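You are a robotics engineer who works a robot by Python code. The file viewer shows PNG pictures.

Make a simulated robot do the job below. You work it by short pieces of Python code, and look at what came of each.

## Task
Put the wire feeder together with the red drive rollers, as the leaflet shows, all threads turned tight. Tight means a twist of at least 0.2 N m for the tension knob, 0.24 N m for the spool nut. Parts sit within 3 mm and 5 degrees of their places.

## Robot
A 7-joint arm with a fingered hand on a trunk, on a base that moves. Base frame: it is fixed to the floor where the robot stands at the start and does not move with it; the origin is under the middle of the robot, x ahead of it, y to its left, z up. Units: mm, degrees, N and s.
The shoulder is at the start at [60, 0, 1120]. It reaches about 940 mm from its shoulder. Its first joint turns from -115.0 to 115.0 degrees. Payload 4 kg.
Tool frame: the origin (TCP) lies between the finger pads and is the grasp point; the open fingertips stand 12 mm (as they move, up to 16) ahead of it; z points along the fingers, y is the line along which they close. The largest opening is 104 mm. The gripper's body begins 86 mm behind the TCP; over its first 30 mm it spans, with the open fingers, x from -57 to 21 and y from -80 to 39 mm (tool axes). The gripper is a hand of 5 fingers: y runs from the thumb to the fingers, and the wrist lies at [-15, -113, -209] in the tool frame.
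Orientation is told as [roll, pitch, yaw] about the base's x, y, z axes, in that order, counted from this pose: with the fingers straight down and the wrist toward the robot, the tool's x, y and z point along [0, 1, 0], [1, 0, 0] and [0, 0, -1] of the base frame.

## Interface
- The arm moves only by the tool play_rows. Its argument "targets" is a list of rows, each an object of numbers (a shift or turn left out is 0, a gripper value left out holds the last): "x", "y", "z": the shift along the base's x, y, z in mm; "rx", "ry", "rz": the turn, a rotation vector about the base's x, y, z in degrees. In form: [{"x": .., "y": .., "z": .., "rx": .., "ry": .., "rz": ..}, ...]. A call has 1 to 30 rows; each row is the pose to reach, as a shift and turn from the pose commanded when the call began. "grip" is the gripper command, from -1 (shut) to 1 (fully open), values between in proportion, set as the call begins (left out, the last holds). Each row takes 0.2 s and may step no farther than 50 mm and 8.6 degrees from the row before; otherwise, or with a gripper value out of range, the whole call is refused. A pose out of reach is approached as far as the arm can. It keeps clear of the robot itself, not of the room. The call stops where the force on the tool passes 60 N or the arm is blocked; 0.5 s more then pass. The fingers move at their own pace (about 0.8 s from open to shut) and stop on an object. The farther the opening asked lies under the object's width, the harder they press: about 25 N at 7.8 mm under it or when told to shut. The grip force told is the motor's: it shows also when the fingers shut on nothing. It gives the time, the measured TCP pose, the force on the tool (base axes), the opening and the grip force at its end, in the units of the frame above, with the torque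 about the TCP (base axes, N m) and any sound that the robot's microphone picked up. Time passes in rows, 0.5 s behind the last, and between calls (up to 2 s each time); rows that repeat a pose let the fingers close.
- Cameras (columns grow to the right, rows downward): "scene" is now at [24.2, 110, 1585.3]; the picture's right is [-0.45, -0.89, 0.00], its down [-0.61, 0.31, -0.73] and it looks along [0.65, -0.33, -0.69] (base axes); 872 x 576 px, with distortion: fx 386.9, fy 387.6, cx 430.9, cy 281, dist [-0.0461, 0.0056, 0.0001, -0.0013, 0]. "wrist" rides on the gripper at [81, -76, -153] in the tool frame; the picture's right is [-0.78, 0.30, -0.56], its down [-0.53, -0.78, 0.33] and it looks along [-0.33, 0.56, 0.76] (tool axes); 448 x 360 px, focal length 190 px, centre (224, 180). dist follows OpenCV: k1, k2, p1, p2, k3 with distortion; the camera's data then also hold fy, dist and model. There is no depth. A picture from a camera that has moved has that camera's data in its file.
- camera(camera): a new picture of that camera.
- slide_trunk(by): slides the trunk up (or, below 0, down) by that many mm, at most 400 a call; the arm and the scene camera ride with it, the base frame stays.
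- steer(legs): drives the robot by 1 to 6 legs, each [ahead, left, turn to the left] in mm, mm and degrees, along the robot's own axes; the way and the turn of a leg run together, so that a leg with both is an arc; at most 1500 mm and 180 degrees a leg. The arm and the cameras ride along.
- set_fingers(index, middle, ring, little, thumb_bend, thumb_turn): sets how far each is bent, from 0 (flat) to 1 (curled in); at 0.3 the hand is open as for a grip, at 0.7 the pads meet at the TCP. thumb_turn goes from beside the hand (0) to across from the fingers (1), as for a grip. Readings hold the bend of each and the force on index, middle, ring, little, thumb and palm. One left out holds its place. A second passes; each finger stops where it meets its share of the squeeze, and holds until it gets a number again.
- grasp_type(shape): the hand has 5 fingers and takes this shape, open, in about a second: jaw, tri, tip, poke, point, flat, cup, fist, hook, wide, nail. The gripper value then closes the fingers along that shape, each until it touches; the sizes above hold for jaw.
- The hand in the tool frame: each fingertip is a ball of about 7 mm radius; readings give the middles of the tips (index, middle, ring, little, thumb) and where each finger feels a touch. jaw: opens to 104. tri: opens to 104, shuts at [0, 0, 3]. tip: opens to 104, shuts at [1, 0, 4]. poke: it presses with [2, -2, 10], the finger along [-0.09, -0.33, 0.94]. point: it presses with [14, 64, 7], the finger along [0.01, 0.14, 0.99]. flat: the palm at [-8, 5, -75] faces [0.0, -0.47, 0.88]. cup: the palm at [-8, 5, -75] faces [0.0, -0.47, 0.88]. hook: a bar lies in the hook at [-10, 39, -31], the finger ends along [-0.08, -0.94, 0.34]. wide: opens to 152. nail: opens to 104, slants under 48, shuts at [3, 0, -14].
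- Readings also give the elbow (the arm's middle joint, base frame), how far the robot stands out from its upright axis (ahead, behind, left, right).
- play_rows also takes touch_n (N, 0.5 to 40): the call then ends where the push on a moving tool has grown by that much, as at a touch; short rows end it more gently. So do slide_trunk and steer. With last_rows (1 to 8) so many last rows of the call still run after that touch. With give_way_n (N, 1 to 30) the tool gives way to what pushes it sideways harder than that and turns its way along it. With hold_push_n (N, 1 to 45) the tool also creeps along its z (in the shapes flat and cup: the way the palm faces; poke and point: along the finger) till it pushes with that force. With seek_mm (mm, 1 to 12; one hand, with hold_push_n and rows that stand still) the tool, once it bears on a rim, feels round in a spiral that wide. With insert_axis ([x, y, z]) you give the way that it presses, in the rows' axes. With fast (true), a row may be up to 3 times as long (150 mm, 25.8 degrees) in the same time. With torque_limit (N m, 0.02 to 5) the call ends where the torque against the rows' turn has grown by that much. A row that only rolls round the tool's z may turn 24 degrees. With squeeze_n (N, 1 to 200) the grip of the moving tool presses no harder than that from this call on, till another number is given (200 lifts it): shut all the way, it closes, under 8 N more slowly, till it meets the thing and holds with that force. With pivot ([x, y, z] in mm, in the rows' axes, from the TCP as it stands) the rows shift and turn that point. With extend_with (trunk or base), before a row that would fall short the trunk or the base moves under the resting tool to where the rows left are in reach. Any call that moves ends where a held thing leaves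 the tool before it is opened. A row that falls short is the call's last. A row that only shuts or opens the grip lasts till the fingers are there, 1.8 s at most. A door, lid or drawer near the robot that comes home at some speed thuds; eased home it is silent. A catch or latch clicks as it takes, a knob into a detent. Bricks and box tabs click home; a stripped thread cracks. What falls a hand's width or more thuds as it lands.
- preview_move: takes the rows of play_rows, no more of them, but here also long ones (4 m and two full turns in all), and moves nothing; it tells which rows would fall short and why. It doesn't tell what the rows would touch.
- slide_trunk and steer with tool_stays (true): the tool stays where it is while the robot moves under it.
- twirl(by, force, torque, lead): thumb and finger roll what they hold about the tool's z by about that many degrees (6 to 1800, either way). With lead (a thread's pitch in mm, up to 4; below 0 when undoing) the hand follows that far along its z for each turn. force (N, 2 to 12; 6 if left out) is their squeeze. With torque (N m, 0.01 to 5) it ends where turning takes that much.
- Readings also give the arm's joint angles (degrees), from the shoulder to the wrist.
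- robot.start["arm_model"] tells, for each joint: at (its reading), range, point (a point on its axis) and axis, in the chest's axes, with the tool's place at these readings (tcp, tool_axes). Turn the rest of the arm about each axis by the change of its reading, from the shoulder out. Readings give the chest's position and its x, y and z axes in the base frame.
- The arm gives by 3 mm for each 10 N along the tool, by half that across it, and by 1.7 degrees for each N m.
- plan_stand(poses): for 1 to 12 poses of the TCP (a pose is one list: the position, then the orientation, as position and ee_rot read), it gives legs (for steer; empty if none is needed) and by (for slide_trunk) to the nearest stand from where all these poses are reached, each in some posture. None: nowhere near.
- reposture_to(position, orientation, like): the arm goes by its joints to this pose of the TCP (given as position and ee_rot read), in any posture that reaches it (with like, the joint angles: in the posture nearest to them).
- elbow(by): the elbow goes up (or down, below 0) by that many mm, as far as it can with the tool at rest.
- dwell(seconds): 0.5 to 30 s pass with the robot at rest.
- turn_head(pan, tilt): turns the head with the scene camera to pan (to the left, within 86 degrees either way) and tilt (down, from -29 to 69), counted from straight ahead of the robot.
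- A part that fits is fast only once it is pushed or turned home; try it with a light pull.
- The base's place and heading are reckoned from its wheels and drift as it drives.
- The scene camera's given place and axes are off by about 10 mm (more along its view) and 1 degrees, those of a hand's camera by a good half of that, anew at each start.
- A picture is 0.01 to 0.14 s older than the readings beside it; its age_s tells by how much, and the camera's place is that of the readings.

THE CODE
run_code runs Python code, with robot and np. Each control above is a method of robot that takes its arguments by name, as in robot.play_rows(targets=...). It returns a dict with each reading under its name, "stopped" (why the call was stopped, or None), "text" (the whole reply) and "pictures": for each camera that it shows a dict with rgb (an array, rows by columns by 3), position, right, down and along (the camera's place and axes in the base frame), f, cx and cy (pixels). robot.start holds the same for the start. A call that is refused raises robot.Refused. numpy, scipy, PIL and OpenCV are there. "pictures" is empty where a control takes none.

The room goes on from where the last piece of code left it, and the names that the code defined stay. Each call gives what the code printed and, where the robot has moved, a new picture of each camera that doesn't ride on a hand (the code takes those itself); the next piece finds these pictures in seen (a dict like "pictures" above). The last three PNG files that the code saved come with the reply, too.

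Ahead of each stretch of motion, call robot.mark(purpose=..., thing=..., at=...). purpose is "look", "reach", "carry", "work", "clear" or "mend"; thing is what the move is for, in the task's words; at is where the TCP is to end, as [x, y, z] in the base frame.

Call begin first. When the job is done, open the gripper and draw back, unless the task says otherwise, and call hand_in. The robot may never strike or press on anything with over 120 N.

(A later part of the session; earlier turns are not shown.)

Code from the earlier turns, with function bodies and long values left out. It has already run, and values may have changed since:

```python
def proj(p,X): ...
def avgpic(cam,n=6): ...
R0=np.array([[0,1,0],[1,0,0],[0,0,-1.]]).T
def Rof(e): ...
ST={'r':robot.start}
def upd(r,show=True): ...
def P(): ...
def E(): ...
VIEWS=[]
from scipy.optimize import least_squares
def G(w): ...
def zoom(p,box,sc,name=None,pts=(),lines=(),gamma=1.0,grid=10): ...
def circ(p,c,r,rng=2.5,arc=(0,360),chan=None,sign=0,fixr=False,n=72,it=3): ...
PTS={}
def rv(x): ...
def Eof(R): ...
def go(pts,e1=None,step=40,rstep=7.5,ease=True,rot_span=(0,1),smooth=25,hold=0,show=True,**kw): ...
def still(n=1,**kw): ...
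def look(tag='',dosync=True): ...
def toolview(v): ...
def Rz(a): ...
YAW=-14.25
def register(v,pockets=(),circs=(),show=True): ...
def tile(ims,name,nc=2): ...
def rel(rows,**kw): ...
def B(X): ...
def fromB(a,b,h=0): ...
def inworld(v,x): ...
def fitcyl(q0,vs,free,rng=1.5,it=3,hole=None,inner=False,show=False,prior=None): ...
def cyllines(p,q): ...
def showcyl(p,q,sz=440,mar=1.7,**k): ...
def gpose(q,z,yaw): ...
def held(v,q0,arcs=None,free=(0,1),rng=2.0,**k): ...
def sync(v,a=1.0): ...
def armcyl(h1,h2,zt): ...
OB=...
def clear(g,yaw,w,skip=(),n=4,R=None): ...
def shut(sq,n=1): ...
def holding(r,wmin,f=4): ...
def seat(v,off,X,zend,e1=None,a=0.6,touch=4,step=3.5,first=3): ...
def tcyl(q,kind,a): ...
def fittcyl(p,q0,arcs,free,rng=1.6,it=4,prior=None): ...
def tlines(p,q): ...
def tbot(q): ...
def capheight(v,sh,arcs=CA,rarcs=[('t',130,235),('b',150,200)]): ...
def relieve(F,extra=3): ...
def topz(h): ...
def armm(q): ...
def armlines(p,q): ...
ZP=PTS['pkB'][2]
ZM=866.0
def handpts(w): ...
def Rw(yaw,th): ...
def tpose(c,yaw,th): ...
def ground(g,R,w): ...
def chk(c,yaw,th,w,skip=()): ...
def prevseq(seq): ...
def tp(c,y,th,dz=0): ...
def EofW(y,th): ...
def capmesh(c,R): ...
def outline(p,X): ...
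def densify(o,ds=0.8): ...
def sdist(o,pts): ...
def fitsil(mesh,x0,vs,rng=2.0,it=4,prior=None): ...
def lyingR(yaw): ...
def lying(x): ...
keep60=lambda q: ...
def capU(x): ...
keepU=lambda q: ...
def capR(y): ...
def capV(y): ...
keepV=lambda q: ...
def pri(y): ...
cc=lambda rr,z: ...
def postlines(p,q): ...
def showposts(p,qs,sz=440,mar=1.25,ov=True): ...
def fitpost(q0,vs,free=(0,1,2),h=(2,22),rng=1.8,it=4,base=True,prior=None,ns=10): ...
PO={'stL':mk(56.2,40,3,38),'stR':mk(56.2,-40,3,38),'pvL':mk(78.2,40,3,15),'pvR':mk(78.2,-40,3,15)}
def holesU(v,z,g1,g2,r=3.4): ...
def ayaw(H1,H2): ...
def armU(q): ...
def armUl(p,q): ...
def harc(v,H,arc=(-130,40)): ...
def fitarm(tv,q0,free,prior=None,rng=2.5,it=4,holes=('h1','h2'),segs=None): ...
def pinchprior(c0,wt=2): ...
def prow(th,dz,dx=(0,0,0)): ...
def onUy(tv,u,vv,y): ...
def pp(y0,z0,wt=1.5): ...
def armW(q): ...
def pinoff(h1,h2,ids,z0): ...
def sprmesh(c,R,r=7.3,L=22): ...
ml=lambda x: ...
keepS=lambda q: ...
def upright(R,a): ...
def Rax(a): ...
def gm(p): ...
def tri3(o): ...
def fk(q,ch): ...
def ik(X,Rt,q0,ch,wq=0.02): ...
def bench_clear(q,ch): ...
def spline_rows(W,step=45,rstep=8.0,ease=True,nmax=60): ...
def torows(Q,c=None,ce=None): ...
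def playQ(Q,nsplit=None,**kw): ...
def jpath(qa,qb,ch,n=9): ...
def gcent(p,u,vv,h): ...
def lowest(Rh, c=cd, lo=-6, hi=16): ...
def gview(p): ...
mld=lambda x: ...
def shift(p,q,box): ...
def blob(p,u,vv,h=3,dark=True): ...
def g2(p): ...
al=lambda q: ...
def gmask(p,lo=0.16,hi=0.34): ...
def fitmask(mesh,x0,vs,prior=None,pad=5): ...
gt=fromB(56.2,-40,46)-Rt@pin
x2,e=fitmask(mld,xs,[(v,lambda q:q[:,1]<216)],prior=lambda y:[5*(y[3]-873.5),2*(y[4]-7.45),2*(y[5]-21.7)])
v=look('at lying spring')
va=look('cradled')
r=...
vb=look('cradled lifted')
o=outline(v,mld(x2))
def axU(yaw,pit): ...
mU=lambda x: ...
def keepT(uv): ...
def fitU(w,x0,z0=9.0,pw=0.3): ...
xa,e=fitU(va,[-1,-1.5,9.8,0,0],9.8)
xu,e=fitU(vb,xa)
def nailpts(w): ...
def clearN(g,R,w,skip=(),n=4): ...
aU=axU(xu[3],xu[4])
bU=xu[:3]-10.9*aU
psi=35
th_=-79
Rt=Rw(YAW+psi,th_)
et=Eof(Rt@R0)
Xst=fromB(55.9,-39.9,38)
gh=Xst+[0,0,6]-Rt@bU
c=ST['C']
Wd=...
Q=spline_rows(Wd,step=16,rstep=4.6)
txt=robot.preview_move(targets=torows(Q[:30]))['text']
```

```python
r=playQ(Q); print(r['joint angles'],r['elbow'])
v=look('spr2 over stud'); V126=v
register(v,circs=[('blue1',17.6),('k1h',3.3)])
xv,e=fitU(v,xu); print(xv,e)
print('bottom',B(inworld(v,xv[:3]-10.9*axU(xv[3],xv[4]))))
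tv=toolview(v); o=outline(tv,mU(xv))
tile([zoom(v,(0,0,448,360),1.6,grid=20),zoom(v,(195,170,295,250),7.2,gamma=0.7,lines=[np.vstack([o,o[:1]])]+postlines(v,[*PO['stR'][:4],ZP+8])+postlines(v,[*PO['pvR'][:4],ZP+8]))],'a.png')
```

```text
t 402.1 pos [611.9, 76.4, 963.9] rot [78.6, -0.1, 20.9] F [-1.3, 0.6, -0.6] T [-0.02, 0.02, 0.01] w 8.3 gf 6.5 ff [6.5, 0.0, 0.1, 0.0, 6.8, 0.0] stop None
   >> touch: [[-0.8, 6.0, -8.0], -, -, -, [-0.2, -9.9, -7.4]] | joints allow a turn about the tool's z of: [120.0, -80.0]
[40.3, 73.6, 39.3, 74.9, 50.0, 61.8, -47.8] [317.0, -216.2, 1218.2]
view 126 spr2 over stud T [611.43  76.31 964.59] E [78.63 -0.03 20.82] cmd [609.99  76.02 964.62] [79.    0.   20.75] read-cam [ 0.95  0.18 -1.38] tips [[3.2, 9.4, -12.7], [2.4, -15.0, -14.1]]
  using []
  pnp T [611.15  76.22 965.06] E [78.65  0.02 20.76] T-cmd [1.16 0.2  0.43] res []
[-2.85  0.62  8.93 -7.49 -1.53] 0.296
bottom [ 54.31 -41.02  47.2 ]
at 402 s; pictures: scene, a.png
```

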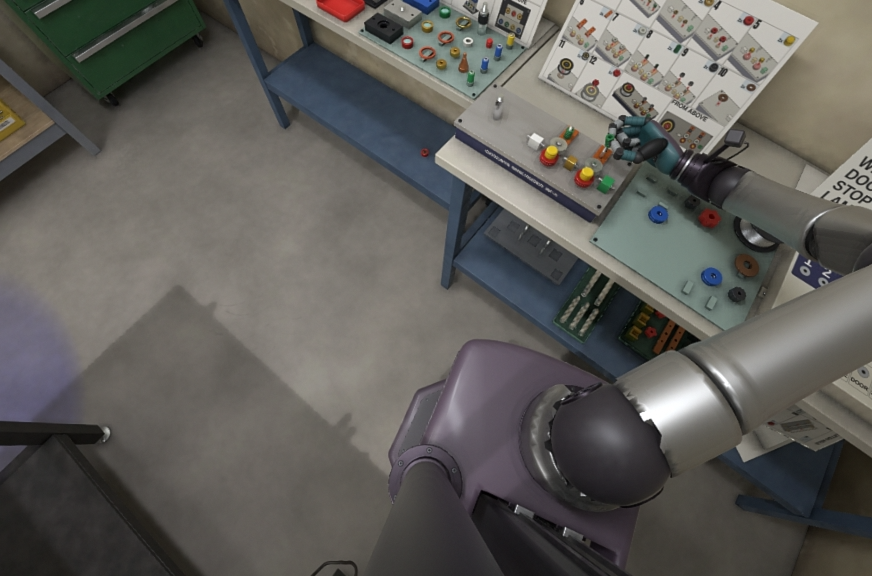

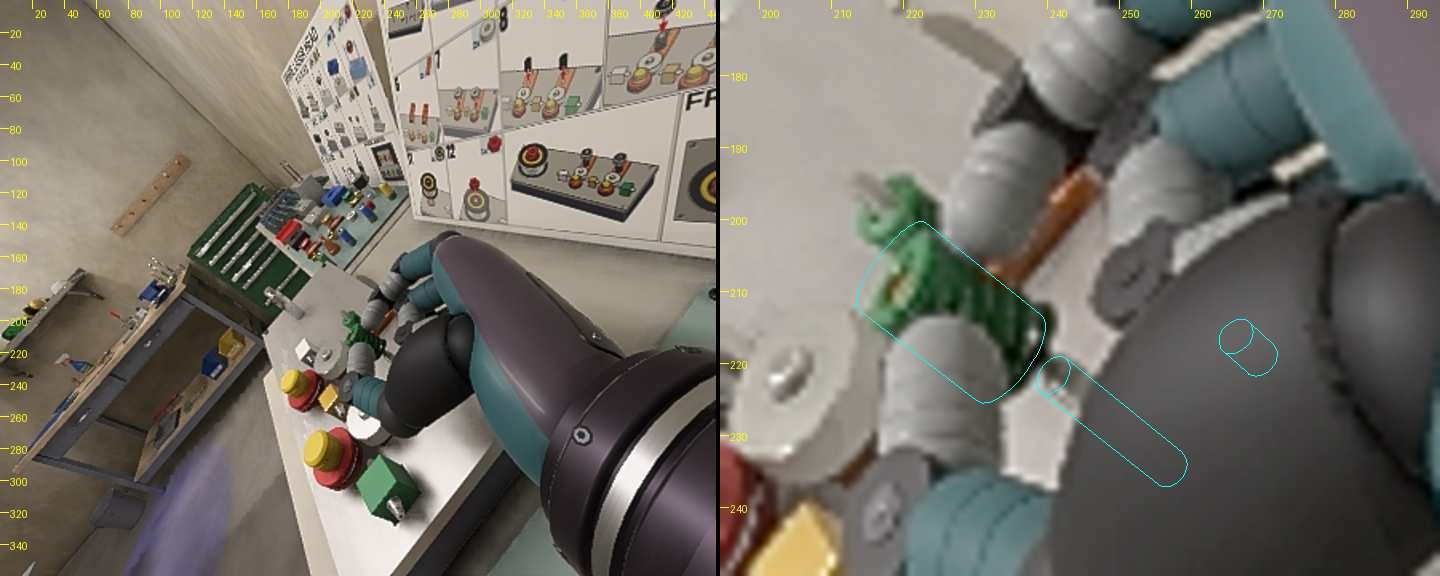

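```python
tv=toolview(v)
def keep2(q): return keepT(q)&(q[:,1]<226)&~((q[:,1]>220)&(q[:,0]<235))&((q[:,1]>206)|(q[:,0]>227))
xv,e=fitmask(mU,xu,[(tv,keep2)],prior=lambda y:[1*(y[2]-8.3),0.3*y[4],0.15*y[3]]); print(xv,e)
bV=xv[:3]-10.9*axU(xv[3],xv[4]); print('bottom',bV,B(inworld(v,bV)),'old',B(inworld(v,bU)))
L=lambda x:[np.vstack([outline(tv,mU(x))]*2)]
pl=postlines(v,[*PO['stR'][:4],ZP+8])+postlines(v,[*PO['stL'][:4],ZP+30])
tile([zoom(v,(207,188,257,238),12,gamma=0.7),zoom(v,(207,188,257,238),12,gamma=0.7,lines=L(xv)+pl),zoom(v,(207,188,257,238),12,gamma=0.7,lines=L(xu))],'a.png',nc=3)
ps=avgpic('scene',6); zoom(ps,(575,110,655,180),12,'b.png',gamma=0.8)
```

```text
[-2.51 -1.41  7.61 -4.6  -2.1 ] 0.204
bottom [ -3.39 -12.26   8.01] [ 54.59 -39.87  44.92] old [ 57.01 -39.47  44.5 ]
at 402 s; pictures: a.png, b.png
```

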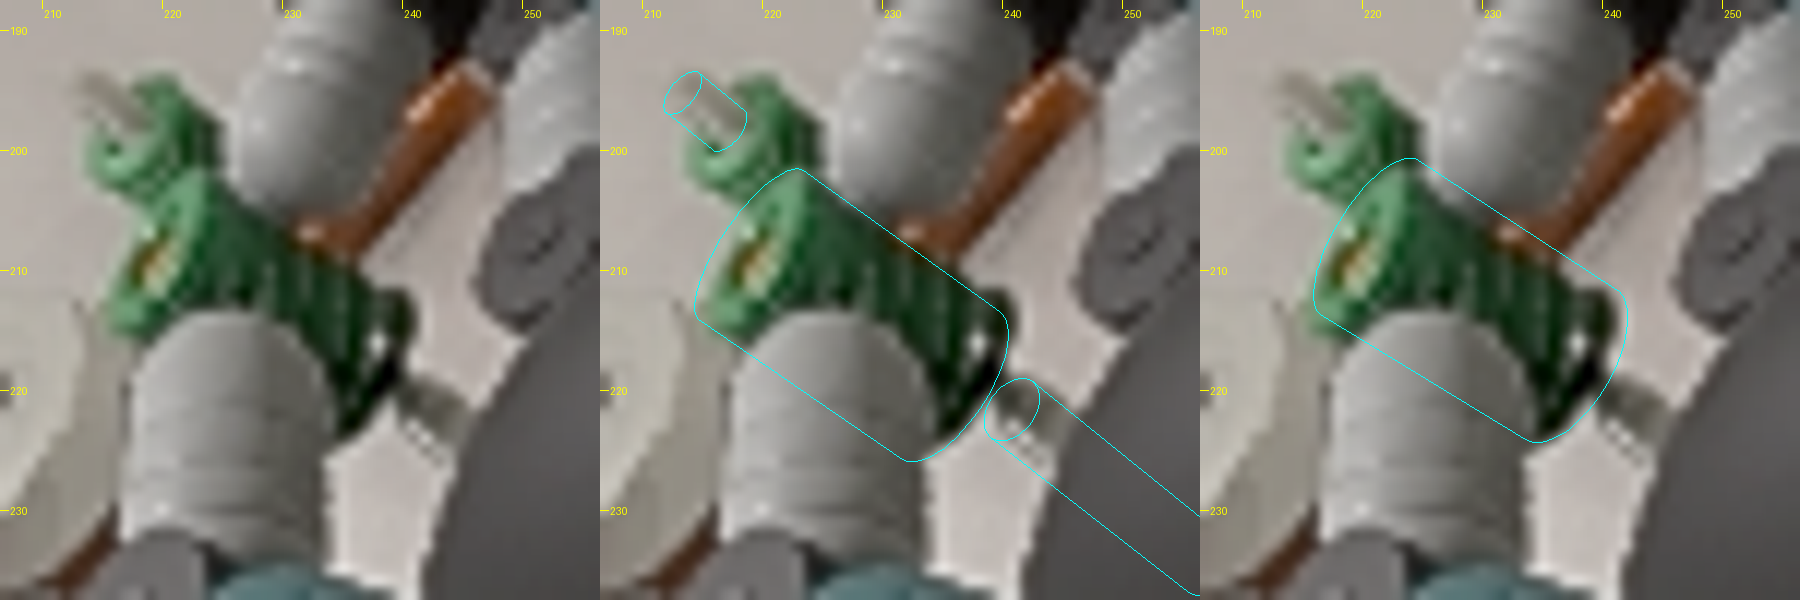

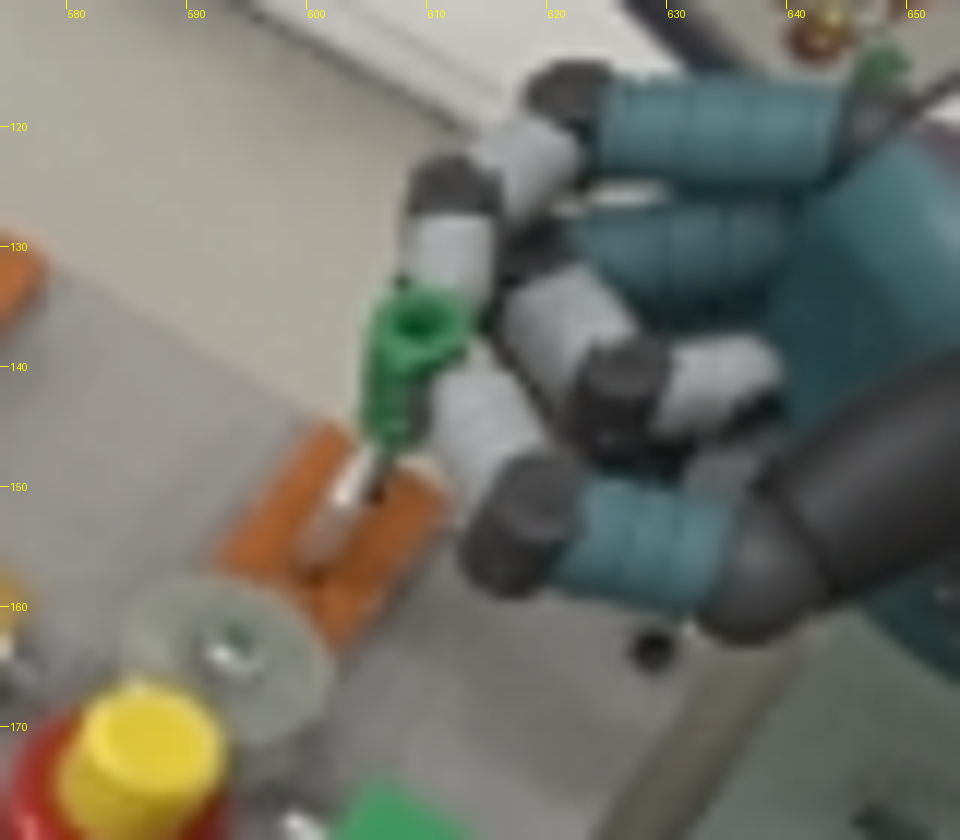

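```python
ptsS=np.array([(215.2,213.8),(216.0,210.0),(218.6,205.3),(222.3,201.6),(227,204.6),(235.5,209.8),(240.9,214),(239.3,219.2),(235.3,223.8)])
def res(x):
    return np.r_[sdist(proj(tv,mU(x)),ptsS)/0.4,(x[2]-7.5)/0.6,x[3]/3,x[4]/4]
s=least_squares(res,xu); xv=s.x; print(xv,np.round(s.fun,1))
bV=xv[:3]-10.9*axU(xv[3],xv[4])
RU=v['R']@R0.T; stU=RU.T@(fromB(56.2,-40,38)-v['T']); print('bottom U',bV,'stud U',stU,'px',proj(tv,stU))
qq,e=fitpost([*PO['stL'][:4],ZP+30],[v],free=(0,1),h=(1.5,6),base=False,prior=lambda z:0.7*(np.array(z[:2])-PO['stL'][:2])); print('stL seen',B([qq[0],qq[1],ZP]))
for k,(u_,v_) in {'capR':(199,283),'capL':(186,240)}.items(): pass
for nm,sh in (('capR',(541.0,83.1)),('capL',(560.8,160.8))):
    q,e=fitcyl([*sh,9.8,ZP+37,ZP+21],[(v,[('t',0,360)])],(0,1,2),rng=2.5); print(nm,q[:3]-[*sh,0],e)
print('world offset needed',B(fromB(56.2,-40,38))-B(inworld(v,bV)))
# scene camera check
def cs2(p):
    w=dict(p); return w
s_=ps; L2=[proj(s_,[inworld(v,bV),inworld(v,xv[:3]+10.9*axU(xv[3],xv[4]))]),proj(s_,[fromB(56.2,-40,8),fromB(56.2,-40,38)])]
print(np.round(L2,1))
```

```text
[-1.65 -2.03  7.05 -1.01 -3.56] [-0.8 -0.9 -0.8  0.2 -0.9 -0.8 -0.1 -0.8 -1.6 -0.7 -0.3 -0.9]
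bottom U [ -1.84 -12.91   7.73] stud U [ -2.14 -19.25   7.66] px [[240.8  221.62]]
stL seen [56.79 40.11  0.  ]
capR [ 0.87 -0.89  8.88] 0.11
capL [ 1.01 -4.66 10.64] 0.17
world offset needed [ 0.43 -1.14 -6.23]
[[[616.6 147.4]
  [618.4 139.5]]

 [[609.4 159.7]
  [615.8 149.7]]]
at 402 s; pictures: none, as the robot has not moved
```

```python
Rt=Rw(YAW+psi,-80); et=Eof(Rt@R0)
b0=B(inworld(v,bV)); tgtB=fromB(b0[0]+1.3,b0[1]-0.85,38)
sync(v,0.7)
t=tgtB-Rt@bV
r=go([t+[0,0,3],t+[0,0,-7.5]],et,step=2.2,ease=False,smooth=0.7,rot_span=(0,0.25),touch_n=2.0)
v=look('spr2 on tip'); V127=v; tv=toolview(v)
print('bottom',B(inworld(v,bV)))
pl=postlines(v,[*PO['stR'][:4],ZP+8])+postlines(v,[*PO['stL'][:4],ZP+30])
ps=avgpic('scene',6)
tile([zoom(v,(207,188,257,238),12,gamma=0.7),zoom(v,(207,188,257,238),12,gamma=0.7,lines=L(xv)+pl),zoom(ps,(585,122,635,172),12,gamma=0.8)],'a.png',nc=3)
```

```text
t 404.4 pos [612.4, 75.0, 953.7] rot [80.2, -0.1, 20.9] F [0.6, 1.5, 0.6] T [0.01, -0.05, -0.01] w 8.3 gf 7.0 ff [6.5, 0.1, 0.0, 0.7, 6.5, 0.0] stop stopped in row 7: the force on the tool changed by as much as was asked; the commanded pose now lies on the row's line, as far along as the tool got
   >> touch: [[-1.2, 4.8, -8.3], -, -, [-51.0, 9.7, -45.5], [1.5, -9.7, -8.3]] | joints allow a turn about the tool's z of: [120.0, -80.0] | stopped in row 7: the force on the tool changed by as much as was asked; the commanded pose now lies on the row's line, as far along as the tool got
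view 127 spr2 on tip T [612.23  75.22 953.34] E [80.12 -0.16 20.87] cmd [612.4  75.  953.7] [80.2 -0.1 20.9] read-cam [ 0.35 -0.44  0.73] tips [[3.2, 9.4, -12.7], [2.4, -15.0, -14.1]]
bottom [ 56.95 -39.3   32.25]
at 404 s; pictures: scene, a.png
```

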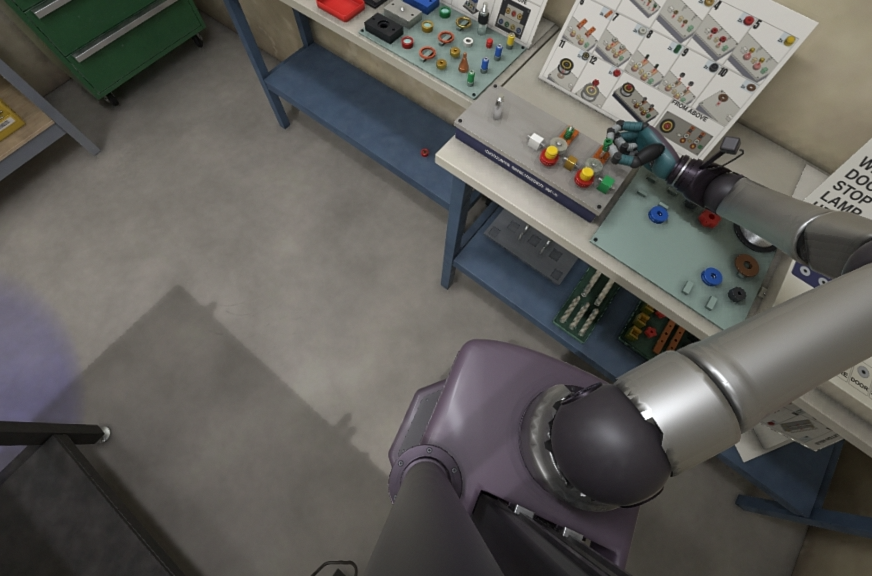

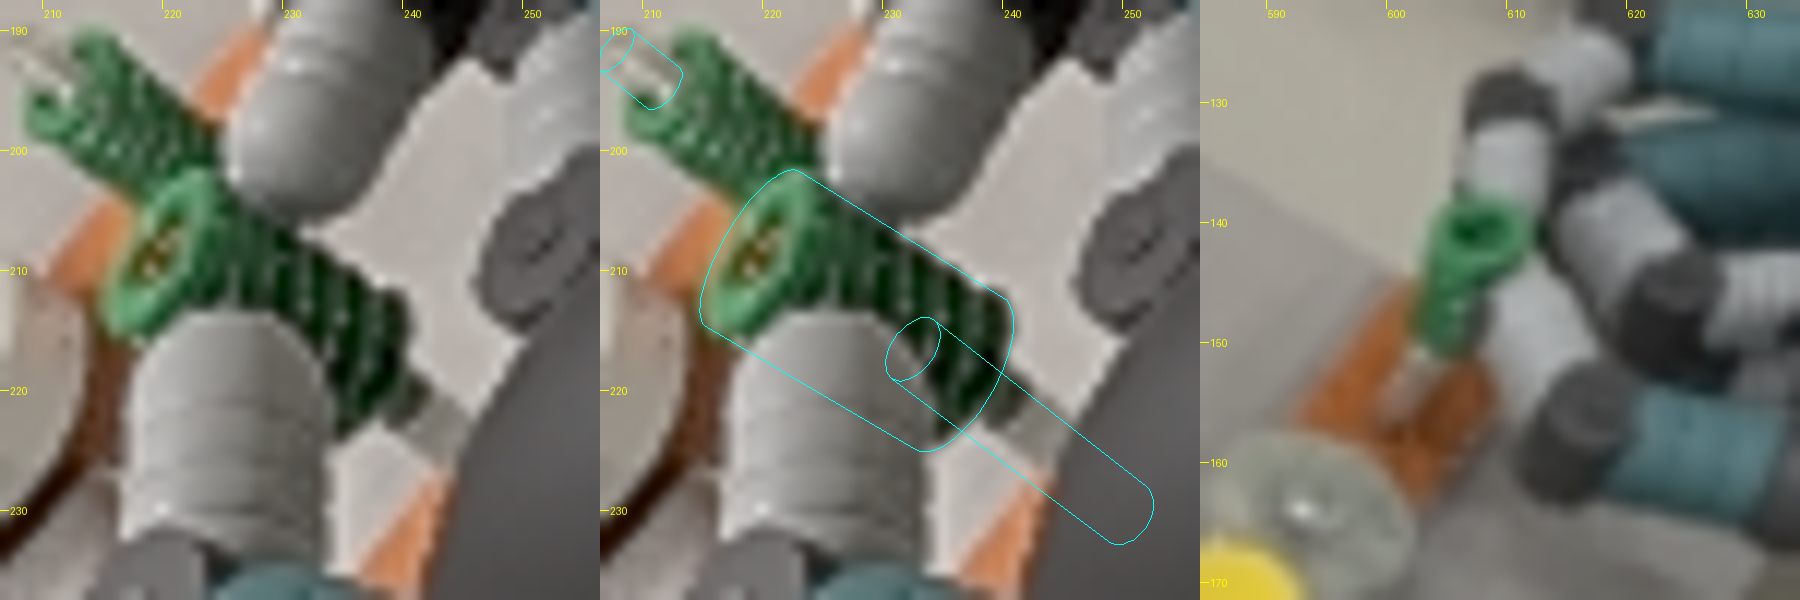

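```python
robot.mark(purpose='clear',thing='second green spring',at=[612.,75.,954.])
r=still(3,grip=G(24))
v=look('spr2 released'); 
ps=avgpic('scene',6)
tile([zoom(v,(195,180,275,260),7.5,gamma=0.7),zoom(ps,(575,112,645,182),8.57,gamma=0.8)],'a.png',nc=2)
```

```text
t 405.9 pos [612.9, 74.6, 953.1] rot [79.9, -0.1, 20.7] F [-0.4, -1.5, 2.2] T [-0.14, -0.03, -0.03] w 23.3 gf 0.0 ff [0.1, 0.0, 0.0, 2.4, 0.0, 0.0] stop None
   >> mean force: [-0.32, 0.05, 1.06] | touch: [-, -, -, [-51.9, 16.1, -42.8], -] | joints allow a turn about the tool's z of: [120.0, -80.0]
view 128 spr2 released T [611.99  74.89 952.97] E [79.91 -0.14 20.64] cmd [612.4  75.  953.7] [80.2 -0.1 20.9] read-cam [ 1.82 -0.57  0.25] tips [[1.9, 18.7, -13.4], [2.7, -20.1, -13.8]]
at 406 s; pictures: scene, a.png
```

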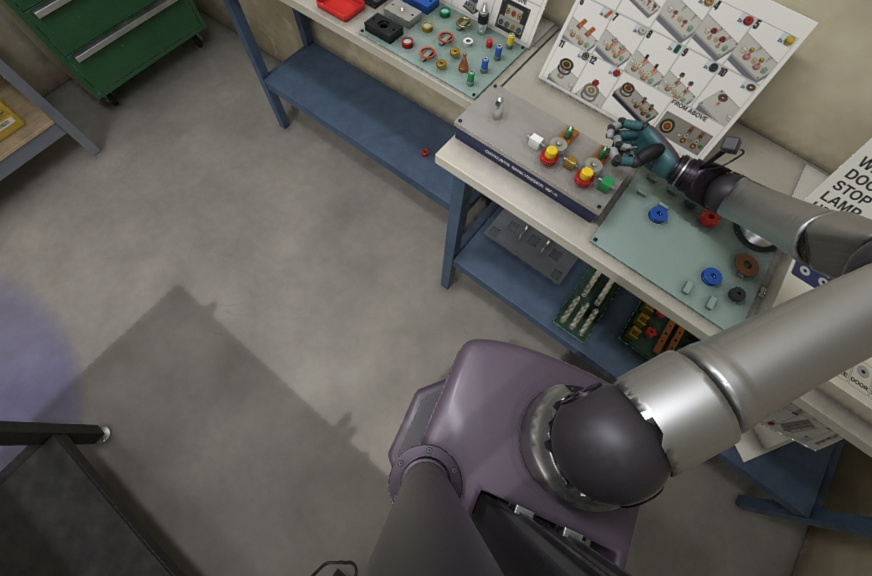

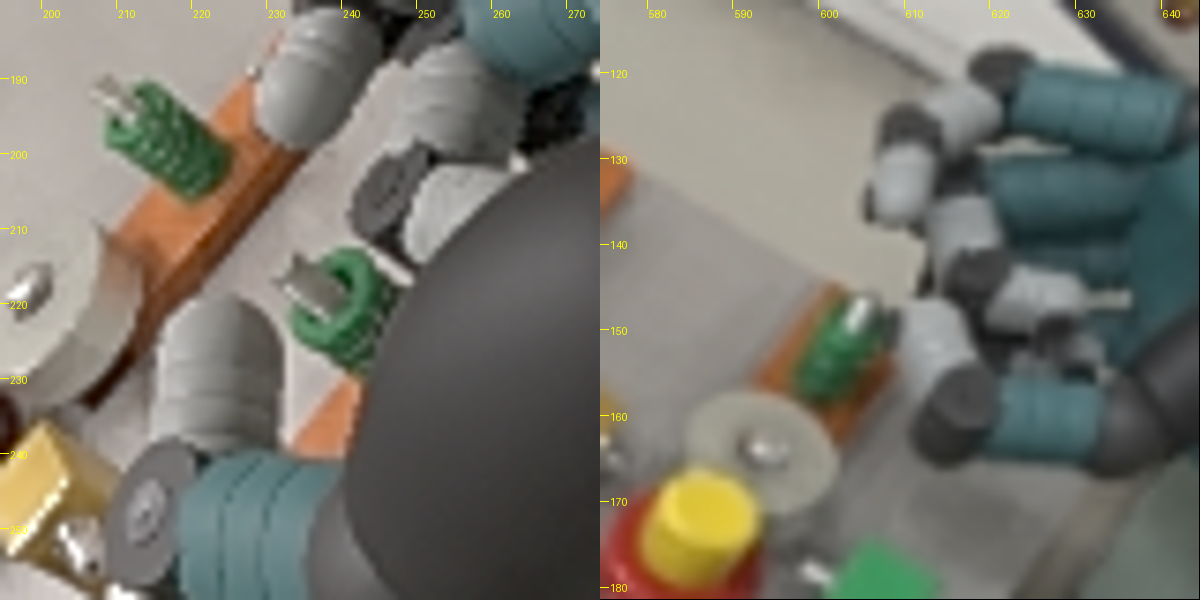

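```python
sr=fromB(56.2,-40); OB['sprR']=[(sr[0],sr[1],7.5,ZP+30)]
print(PTS['k1h'],PTS['k2h'])
q1=np.array([*PTS['k1h'][:2],14.5,885.7,872,3.3]); q2=np.array([*PTS['k2h'][:2],14.5,885.7,872,3.3])
tile([showcyl(VIEWS[i],q1,sz=380,mar=1.6,gamma=0.55) for i in (98,74,68,82,95,120)]+[showcyl(VIEWS[i],q2,sz=380,mar=1.6,gamma=0.55) for i in (23,18,51,34,103,55)],'a.png',nc=4)
zoom(V126,(290,0,448,150),8,'b.png')
```

```text
[ 624.49 -150.05  885.62] [ 453.21 -266.66  885.67]
at 406 s; pictures: a.png, b.png
```

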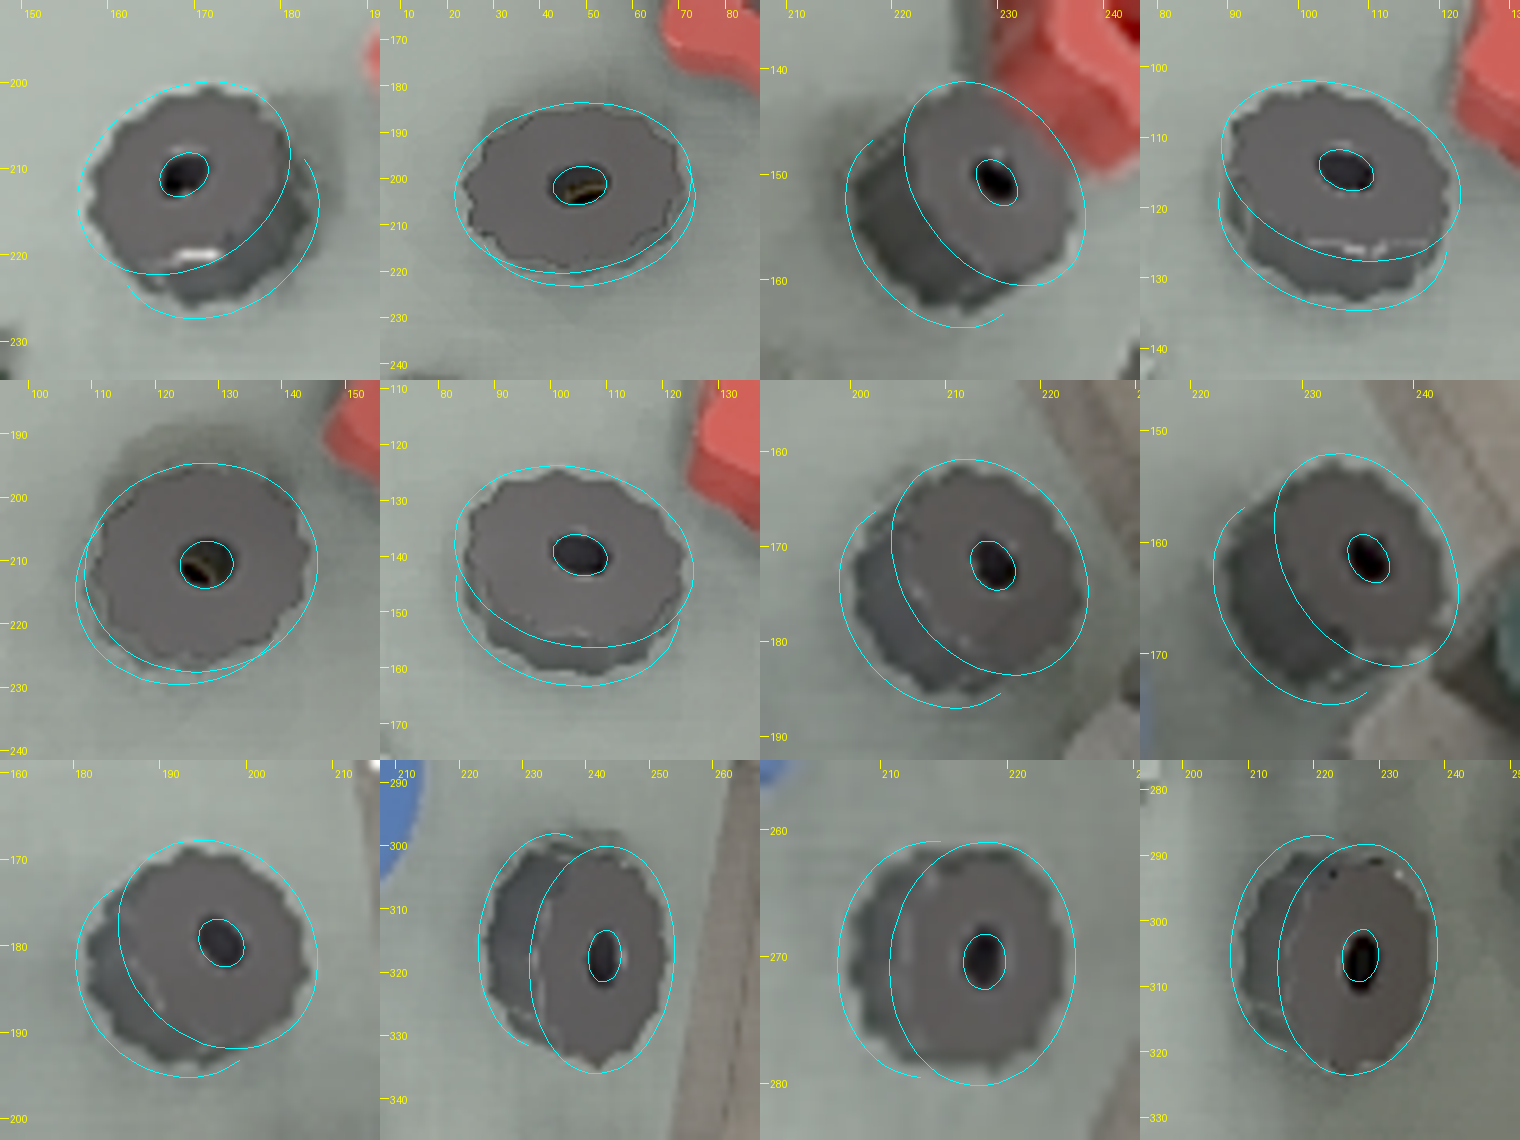

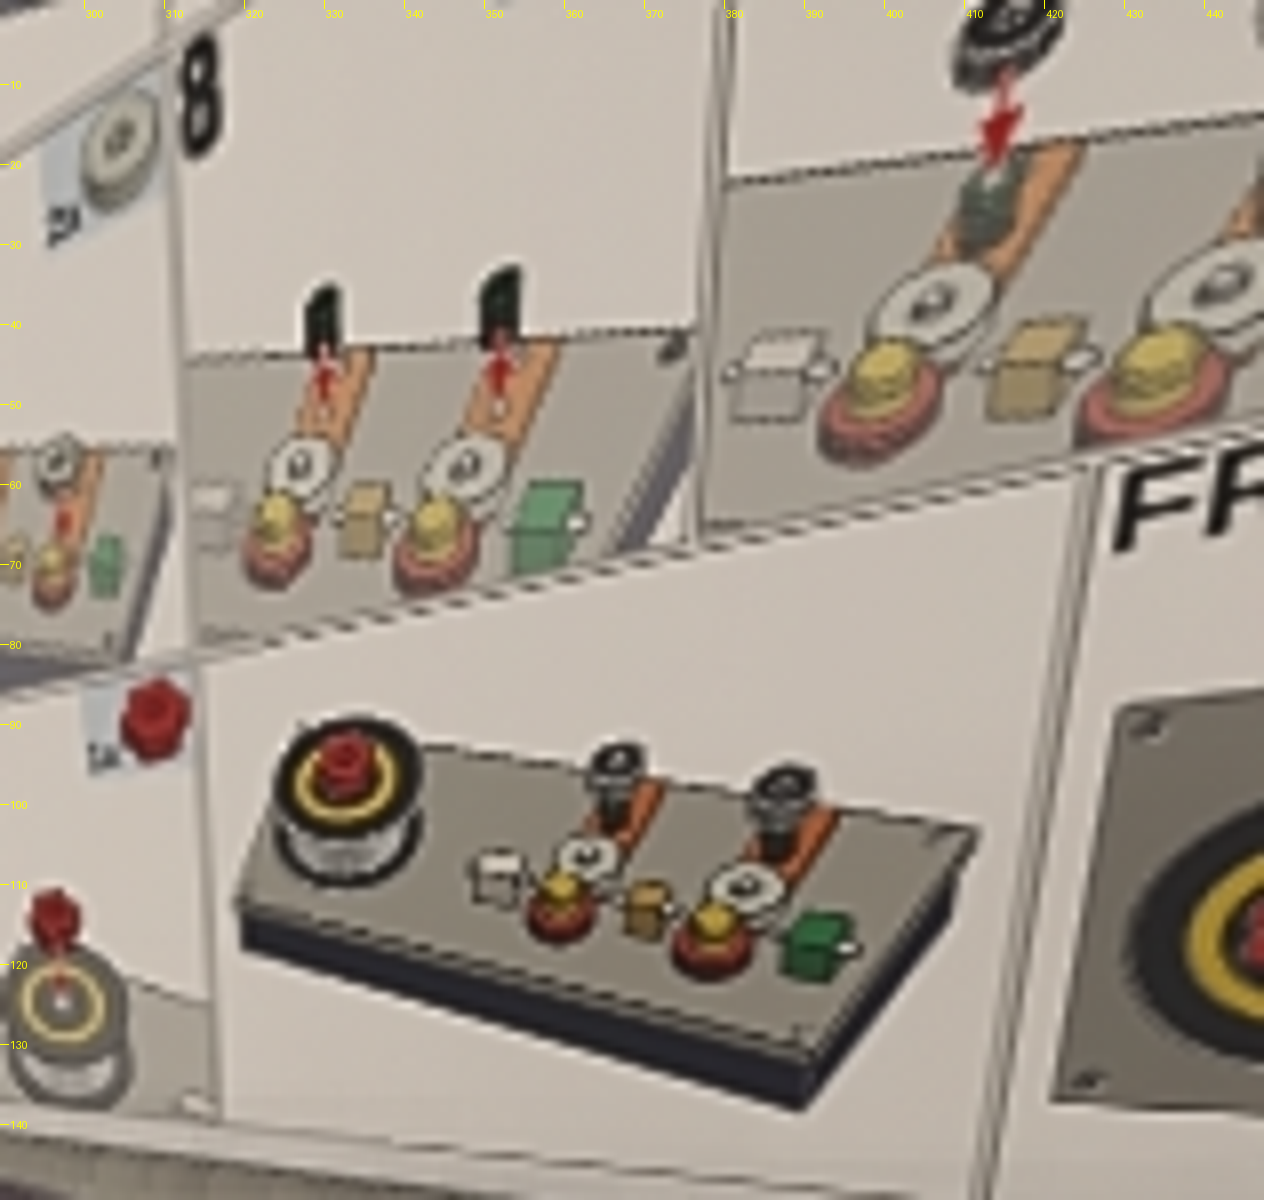

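```python
yk=-25; k1=PTS['k1h'].copy(); g=gpose(k1,882.5,yk); print(clear(g,yk,42,skip=('k1',)))
robot.mark(purpose='reach',thing='first tension knob',at=[float(a) for a in g])
c=ST['C']
Wd=[(None,list(ST['CE'])),(c+[0,-4,22],[77,0,20]),([616,10,990],[52,0,6]),([621,-90,968],[16,0,-16]),([g[0],g[1],935],[2,0,-24]),([g[0],g[1],916],[0,0,yk])]
Q=spline_rows(Wd,step=30,rstep=7.5); print(len(Q),min(clearN(x[:3],Rof(x[3:])@R0.T,24,n=1)[0] for x in Q[1:]))
r=playQ(Q)
r=upd(robot.grasp_type(shape='tip')); print(r['joint angles'])
r=upd(robot.turn_head(pan=-27.1,tilt=43.4))
v=look('hover k1'); V129=v
register(v,circs=[('blue1',17.6),('k1h',3.3),('k2h',3.3)])
zoom(v,(0,0,448,360),2.2,'a.png',grid=20,lines=cyllines(v,[*k1[:2],13.5,885.7,872,3.3]))
```

```text
[(18.9, 'nut', 'middle'), (22.9, 'ribs', 'thumb'), (26.3, 'blue1', 'thumb'), (42.8, 'spool', 'little')]
Traceback (most recent call last):
  File "code196", line 5, in <module>
    Q=spline_rows(Wd,step=30,rstep=7.5); print(len(Q),min(clearN(x[:3],Rof(x[3:])@R0.T,24,n=1)[0] for x in Q[1:]))
                                                      ~~~^^^^^^^^^^^^^^^^^^^^^^^^^^^^^^^^^^^^^^^^^^^^^^^^^^^^^^^^
  File "code196", line 5, in <genexpr>
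    Q=spline_rows(Wd,step=30,rstep=7.5); print(len(Q),min(clearN(x[:3],Rof(x[3:])@R0.T,24,n=1)[0] for x in Q[1:]))
                                                          ~~~~~~~~~~~~~~~~~~~~~~~~~~~~~~~~~~~~^^^
IndexError: list index out of range
at 406 s; pictures: none, as the robot has not moved
```

```python
import inspect
print(P(),E(),ST['C'],ST['CE'])
print(Wd)
print(len(Q))
print(OB.keys())
```

```text
[612.9  74.6 953.1] [79.9 -0.1 20.7] [612.4  75.  953.7] [80.2 -0.1 20.9]
[(None, [np.float64(80.2), np.float64(-0.1), np.float64(20.9)]), (array([612.4,  71. , 975.7]), [77, 0, 20]), ([616, 10, 990], [52, 0, 6]), ([621, -90, 968], [16, 0, -16]), ([np.float64(624.4070073668597), np.float64(-150.23005938558956), 935], [2, 0, -24]), ([np.float64(624.4070073668597), np.float64(-150.23005938558956), 916], [0, 0, -25])]
17
dict_keys(['blue1', 'blue2', 'nut', 'washer', 'k1', 'k2', 'spool', 'ribs', 'plate', 'gW', 'gB', 'gG', 'shL', 'stL', 'pvL', 'shR', 'stR', 'pvR', 'ctrl', 'ribsp1', 'ribsp2', 'rollL', 'rollR', 'capL', 'capR', 'armL', 'armR', 'greyL', 'greyR', 'sprL', 'sprR'])
at 406 s; pictures: none, as the robot has not moved
```

```python
robot.mark(purpose='reach',thing='first tension knob',at=[float(a) for a in g])
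r=playQ(Q)
if not r['stopped']:
    upd(robot.grasp_type(shape='tip'))
    upd(robot.turn_head(pan=-27.1,tilt=43.4))
    v=look('above k1'); V129=v
    register(v,circs=[('blue1',17.6),('k1h',3.3),('k2h',3.3)])
    zoom(v,(0,0,448,360),2.2,'a.png',pts=[proj(v,PTS['k1h'])[0]],grid=50)
    print(r['joint angles'])
```

```text
t 409.9 pos [623.7, -149.3, 914.6] rot [0.1, 0.2, -24.8] F [0.8, 0.0, -0.6] T [-0.02, 0.01, 0.03] w 23.3 gf 0.0 ff [0.0, 0.0, 0.0, 0.1, 0.1, 0.1] stop None
   >> joints allow a turn about the tool's z of: [140.0, -160.0]
t 410.8 pos [623.7, -149.1, 914.4] rot [0.1, 0.2, -24.8] F [-0.4, 0.1, 0.6] T [-0.02, 0.03, 0.0] w 90.8 gf 0.1 ff [0.0, 0.0, 0.0, 0.1, 0.1, 0.0] stop None
t 412.7 pos [623.7, -149.2, 914.5] rot [0.1, 0.2, -24.8] F [0.8, -0.5, 0.5] T [0.02, -0.02, 0.02] w 99.3 gf 0.0 ff [0.0, 0.0, 0.0, 0.0, 0.0, 0.0] stop None
view 129 above k1 T [ 623.36 -149.1   915.09] E [  0.11   0.13 -24.81] cmd [ 624.41 -150.23  916.  ] [  0.   0. -25.] read-cam [ 0.69 -0.19 -1.18] tips [[-0.2, 58.5, 1.8], [0.1, -60.4, 1.2]]
  using ['mBL', 'pBR', 'k1h']
  pnp T [ 623.13 -149.31  914.76] E [  0.12   0.09 -24.81] T-cmd [-1.27  0.92 -1.24] res [-0.2, -0.0, 0.2, 0.1, -0.3, 0.1]
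[0.3, 42.7, -19.1, 96.3, 34.6, 7.5, -18.4]
at 413 s; pictures: scene, a.png
```

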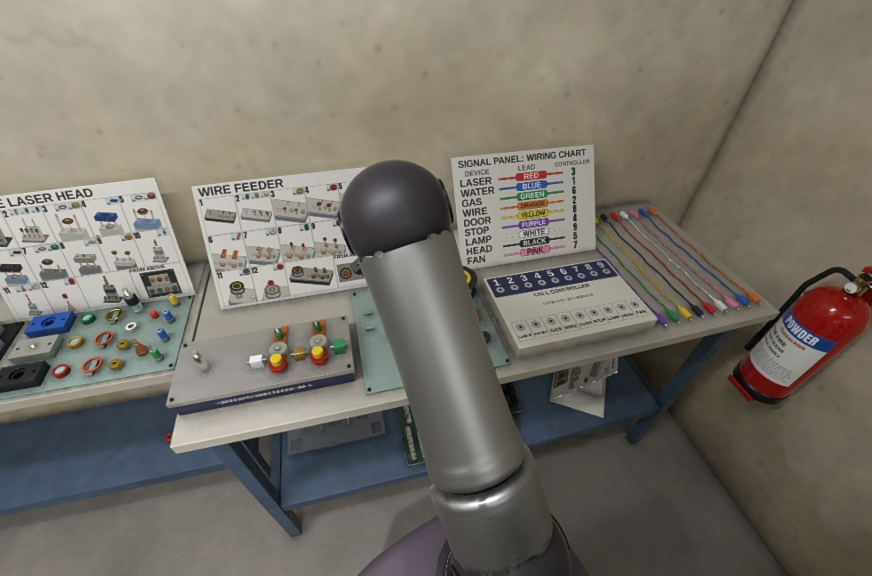

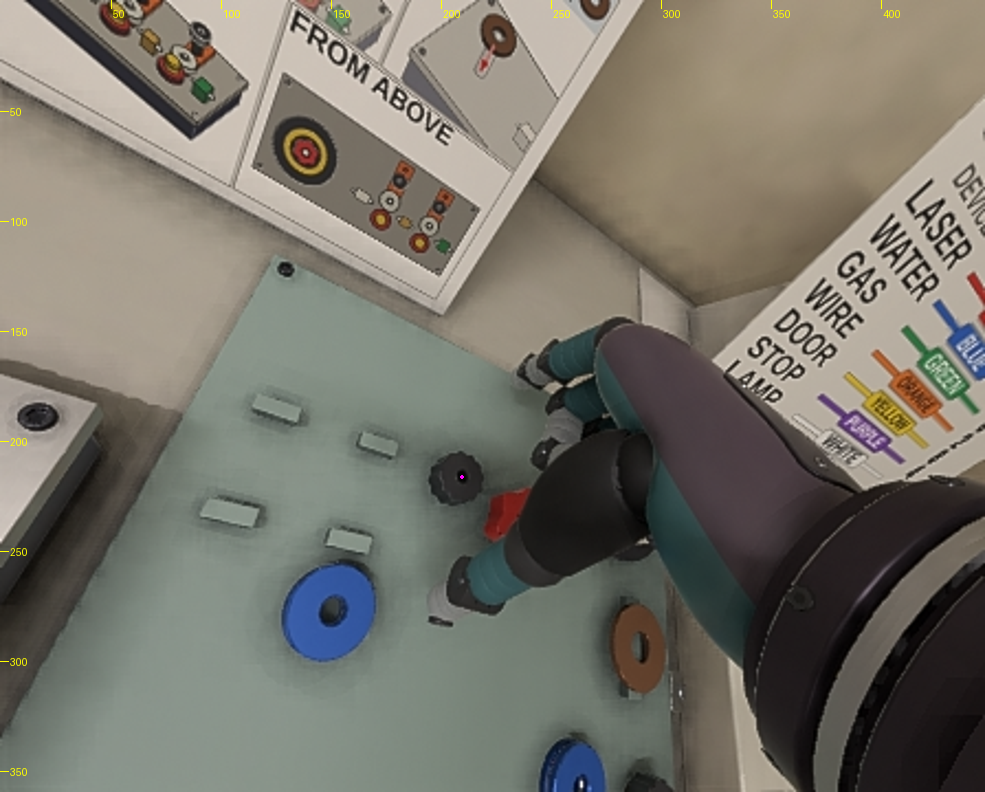

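```python
v=V129
q0=[624.5,-150.05,13.2,885.7,872,3.3]
f=circ(v,PTS['k1h'],3.3,rng=2.0); print(f and (f['c'],f['r'],f['n'],f['rms']))
q,e=fitcyl(q0,[(v,[('t',-80,80),('b',110,250),('h',0,360)])],(0,1),rng=2); print(q,e)
tile([showcyl(v,q,gamma=0.6),zoom(v,(188,200,224,236),12,gamma=0.5)],'a.png')
print(clear(gpose(PTS['k1h'],882.5,-25),-25,42,skip=('k1',)))
```

```text
(array([ 624.58, -150.45,  885.62]), np.float64(3.317586436966539), 72, 0.1032909794633343)
[ 624.55 -150.45   13.2   885.7   872.      3.3 ] 0.15
[(18.9, 'nut', 'middle'), (22.9, 'ribs', 'thumb'), (26.3, 'blue1', 'thumb'), (42.8, 'spool', 'little')]
at 413 s; pictures: a.png
```

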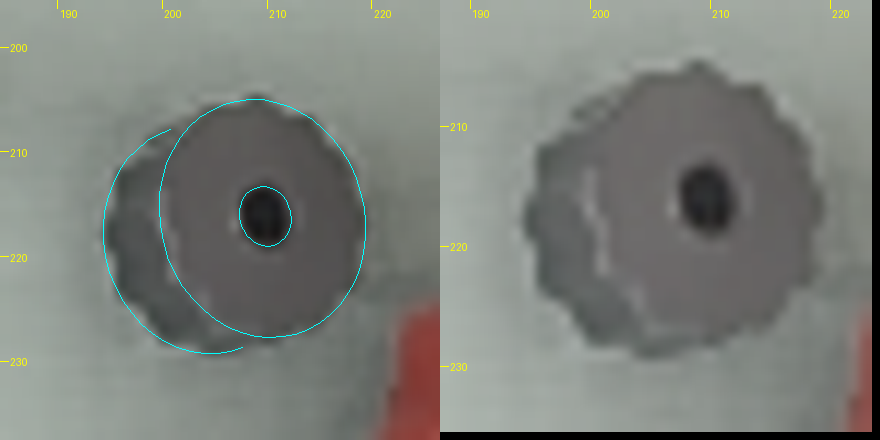

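```python
k1=np.array([624.55,-150.35]); sync(v,0.6); g=gpose(k1,882.5,-25)
robot.mark(purpose='reach',thing='first tension knob',at=[float(a) for a in g])
r=go([g+[0,0,14],g],[0,0,-25],step=7,grip=G(42))
v=look('at k1'); V130=v
register(v,circs=[('blue1',17.6),('k1h',3.3)])
tv=toolview(v)
x=np.linalg.inv(v['R']@R0.T)@(np.array([*k1,885.7])-v['T']); print('knob top in U',x)
qh=held(v,[x[0],x[1],13.2,x[2],x[2]-13.7,3.3],[('t',-80,80),('b',110,250),('h',0,360)])
print(tv['tipsU'][[0,4]])
tile([showcyl(tv,qh,gamma=0.6,mar=2.5),zoom(v,(170,160,270,260),4.4,gamma=0.6)],'a.png')
```

```text
t 414.8 pos [624.5, -151.2, 881.4] rot [0.1, 0.2, -24.8] F [-0.4, -0.3, 0.0] T [0.02, -0.03, 0.02] w 41.5 gf 0.1 ff [0.0, 0.0, 0.0, 0.1, 0.1, 0.0] stop None
   >> joints allow a turn about the tool's z of: [150.0, -160.0]
view 130 at k1 T [ 624.63 -150.8   881.56] E [  0.07   0.14 -24.8 ] cmd [ 624.47 -150.53  882.5 ] [  0.   0. -25.] read-cam [-0.25 -0.81 -0.32] tips [[0.0, 28.3, 4.3], [0.3, -29.1, 2.3]]
  using ['mBL', 'k1h']
  pnp T [ 624.46 -150.61  881.76] E [  0.05   0.1  -24.82] T-cmd [-0.   -0.08 -0.74] res [0.1, -0.1, -0.1, 0.2]
knob top in U [-0.03  0.28  3.94]
  in hand [-0.02  0.5  13.2   3.94 -9.76  3.3 ] 0.19
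[[ 28.3   0.   -4.3]
 [-29.1   0.3  -2.3]]
at 415 s; pictures: scene, a.png
```

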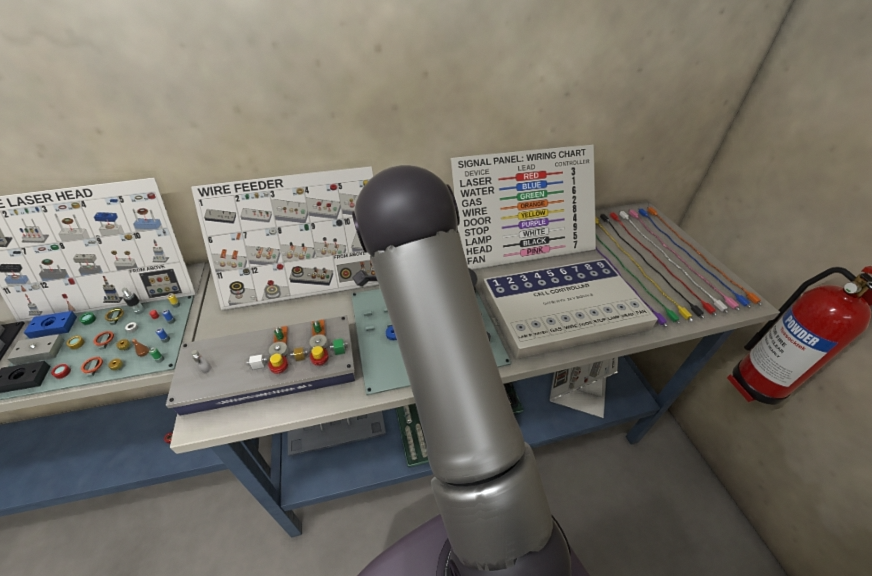

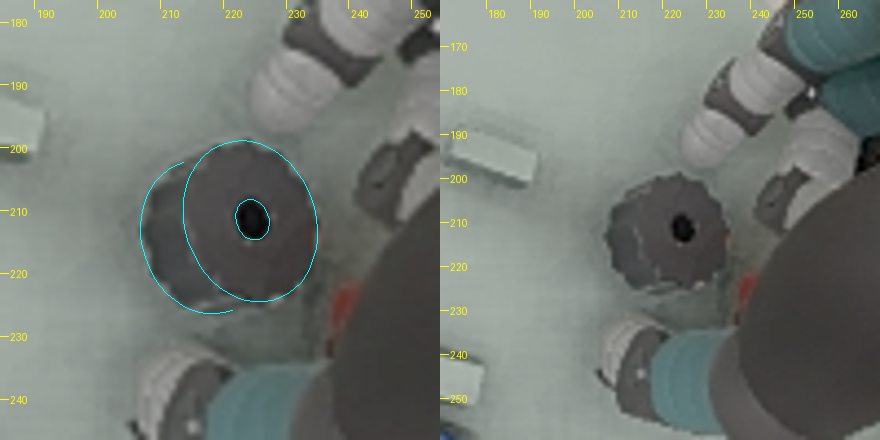

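```python
r=shut(10)
v=look('k1 held'); V131=v
qh=held(v,qh,[('t',-80,80),('b',140,220),('h',0,360)])
tv=toolview(v); print(tv['tipsU'][[0,4]],holding(r,20))
tile([showcyl(tv,qh,gamma=0.6,mar=2.5),zoom(v,(190,180,260,250),6.3,gamma=0.6)],'a.png')
```

```text
t 416.2 pos [624.2, -151.2, 881.6] rot [0.1, 0.2, -24.8] F [-0.6, -0.6, -0.3] T [0.01, 0.03, -0.02] w 21.4 gf 10.1 ff [8.6, 0.0, 0.0, 0.0, 8.7, 0.0] stop None
   >> mean force: [-0.02, 0.04, 0.1] | touch: [[0.9, 11.7, 4.2], -, -, -, [0.2, -14.3, 2.4]] | joints allow a turn about the tool's z of: [150.0, -160.0]
view 131 k1 held T [ 624.33 -150.8   881.81] E [  0.07   0.14 -24.8 ] cmd [ 624.47 -150.53  882.5 ] [  0.   0. -25.] read-cam [-0.26 -0.81 -0.43] tips [[0.0, 16.5, 4.5], [0.3, -18.7, 2.6]]
  in hand [-0.47  0.18 13.2   3.94 -9.76  3.3 ] 0.28
[[ 16.5   0.   -4.5]
 [-18.7   0.3  -2.6]] True
at 416 s; pictures: scene, a.png
```

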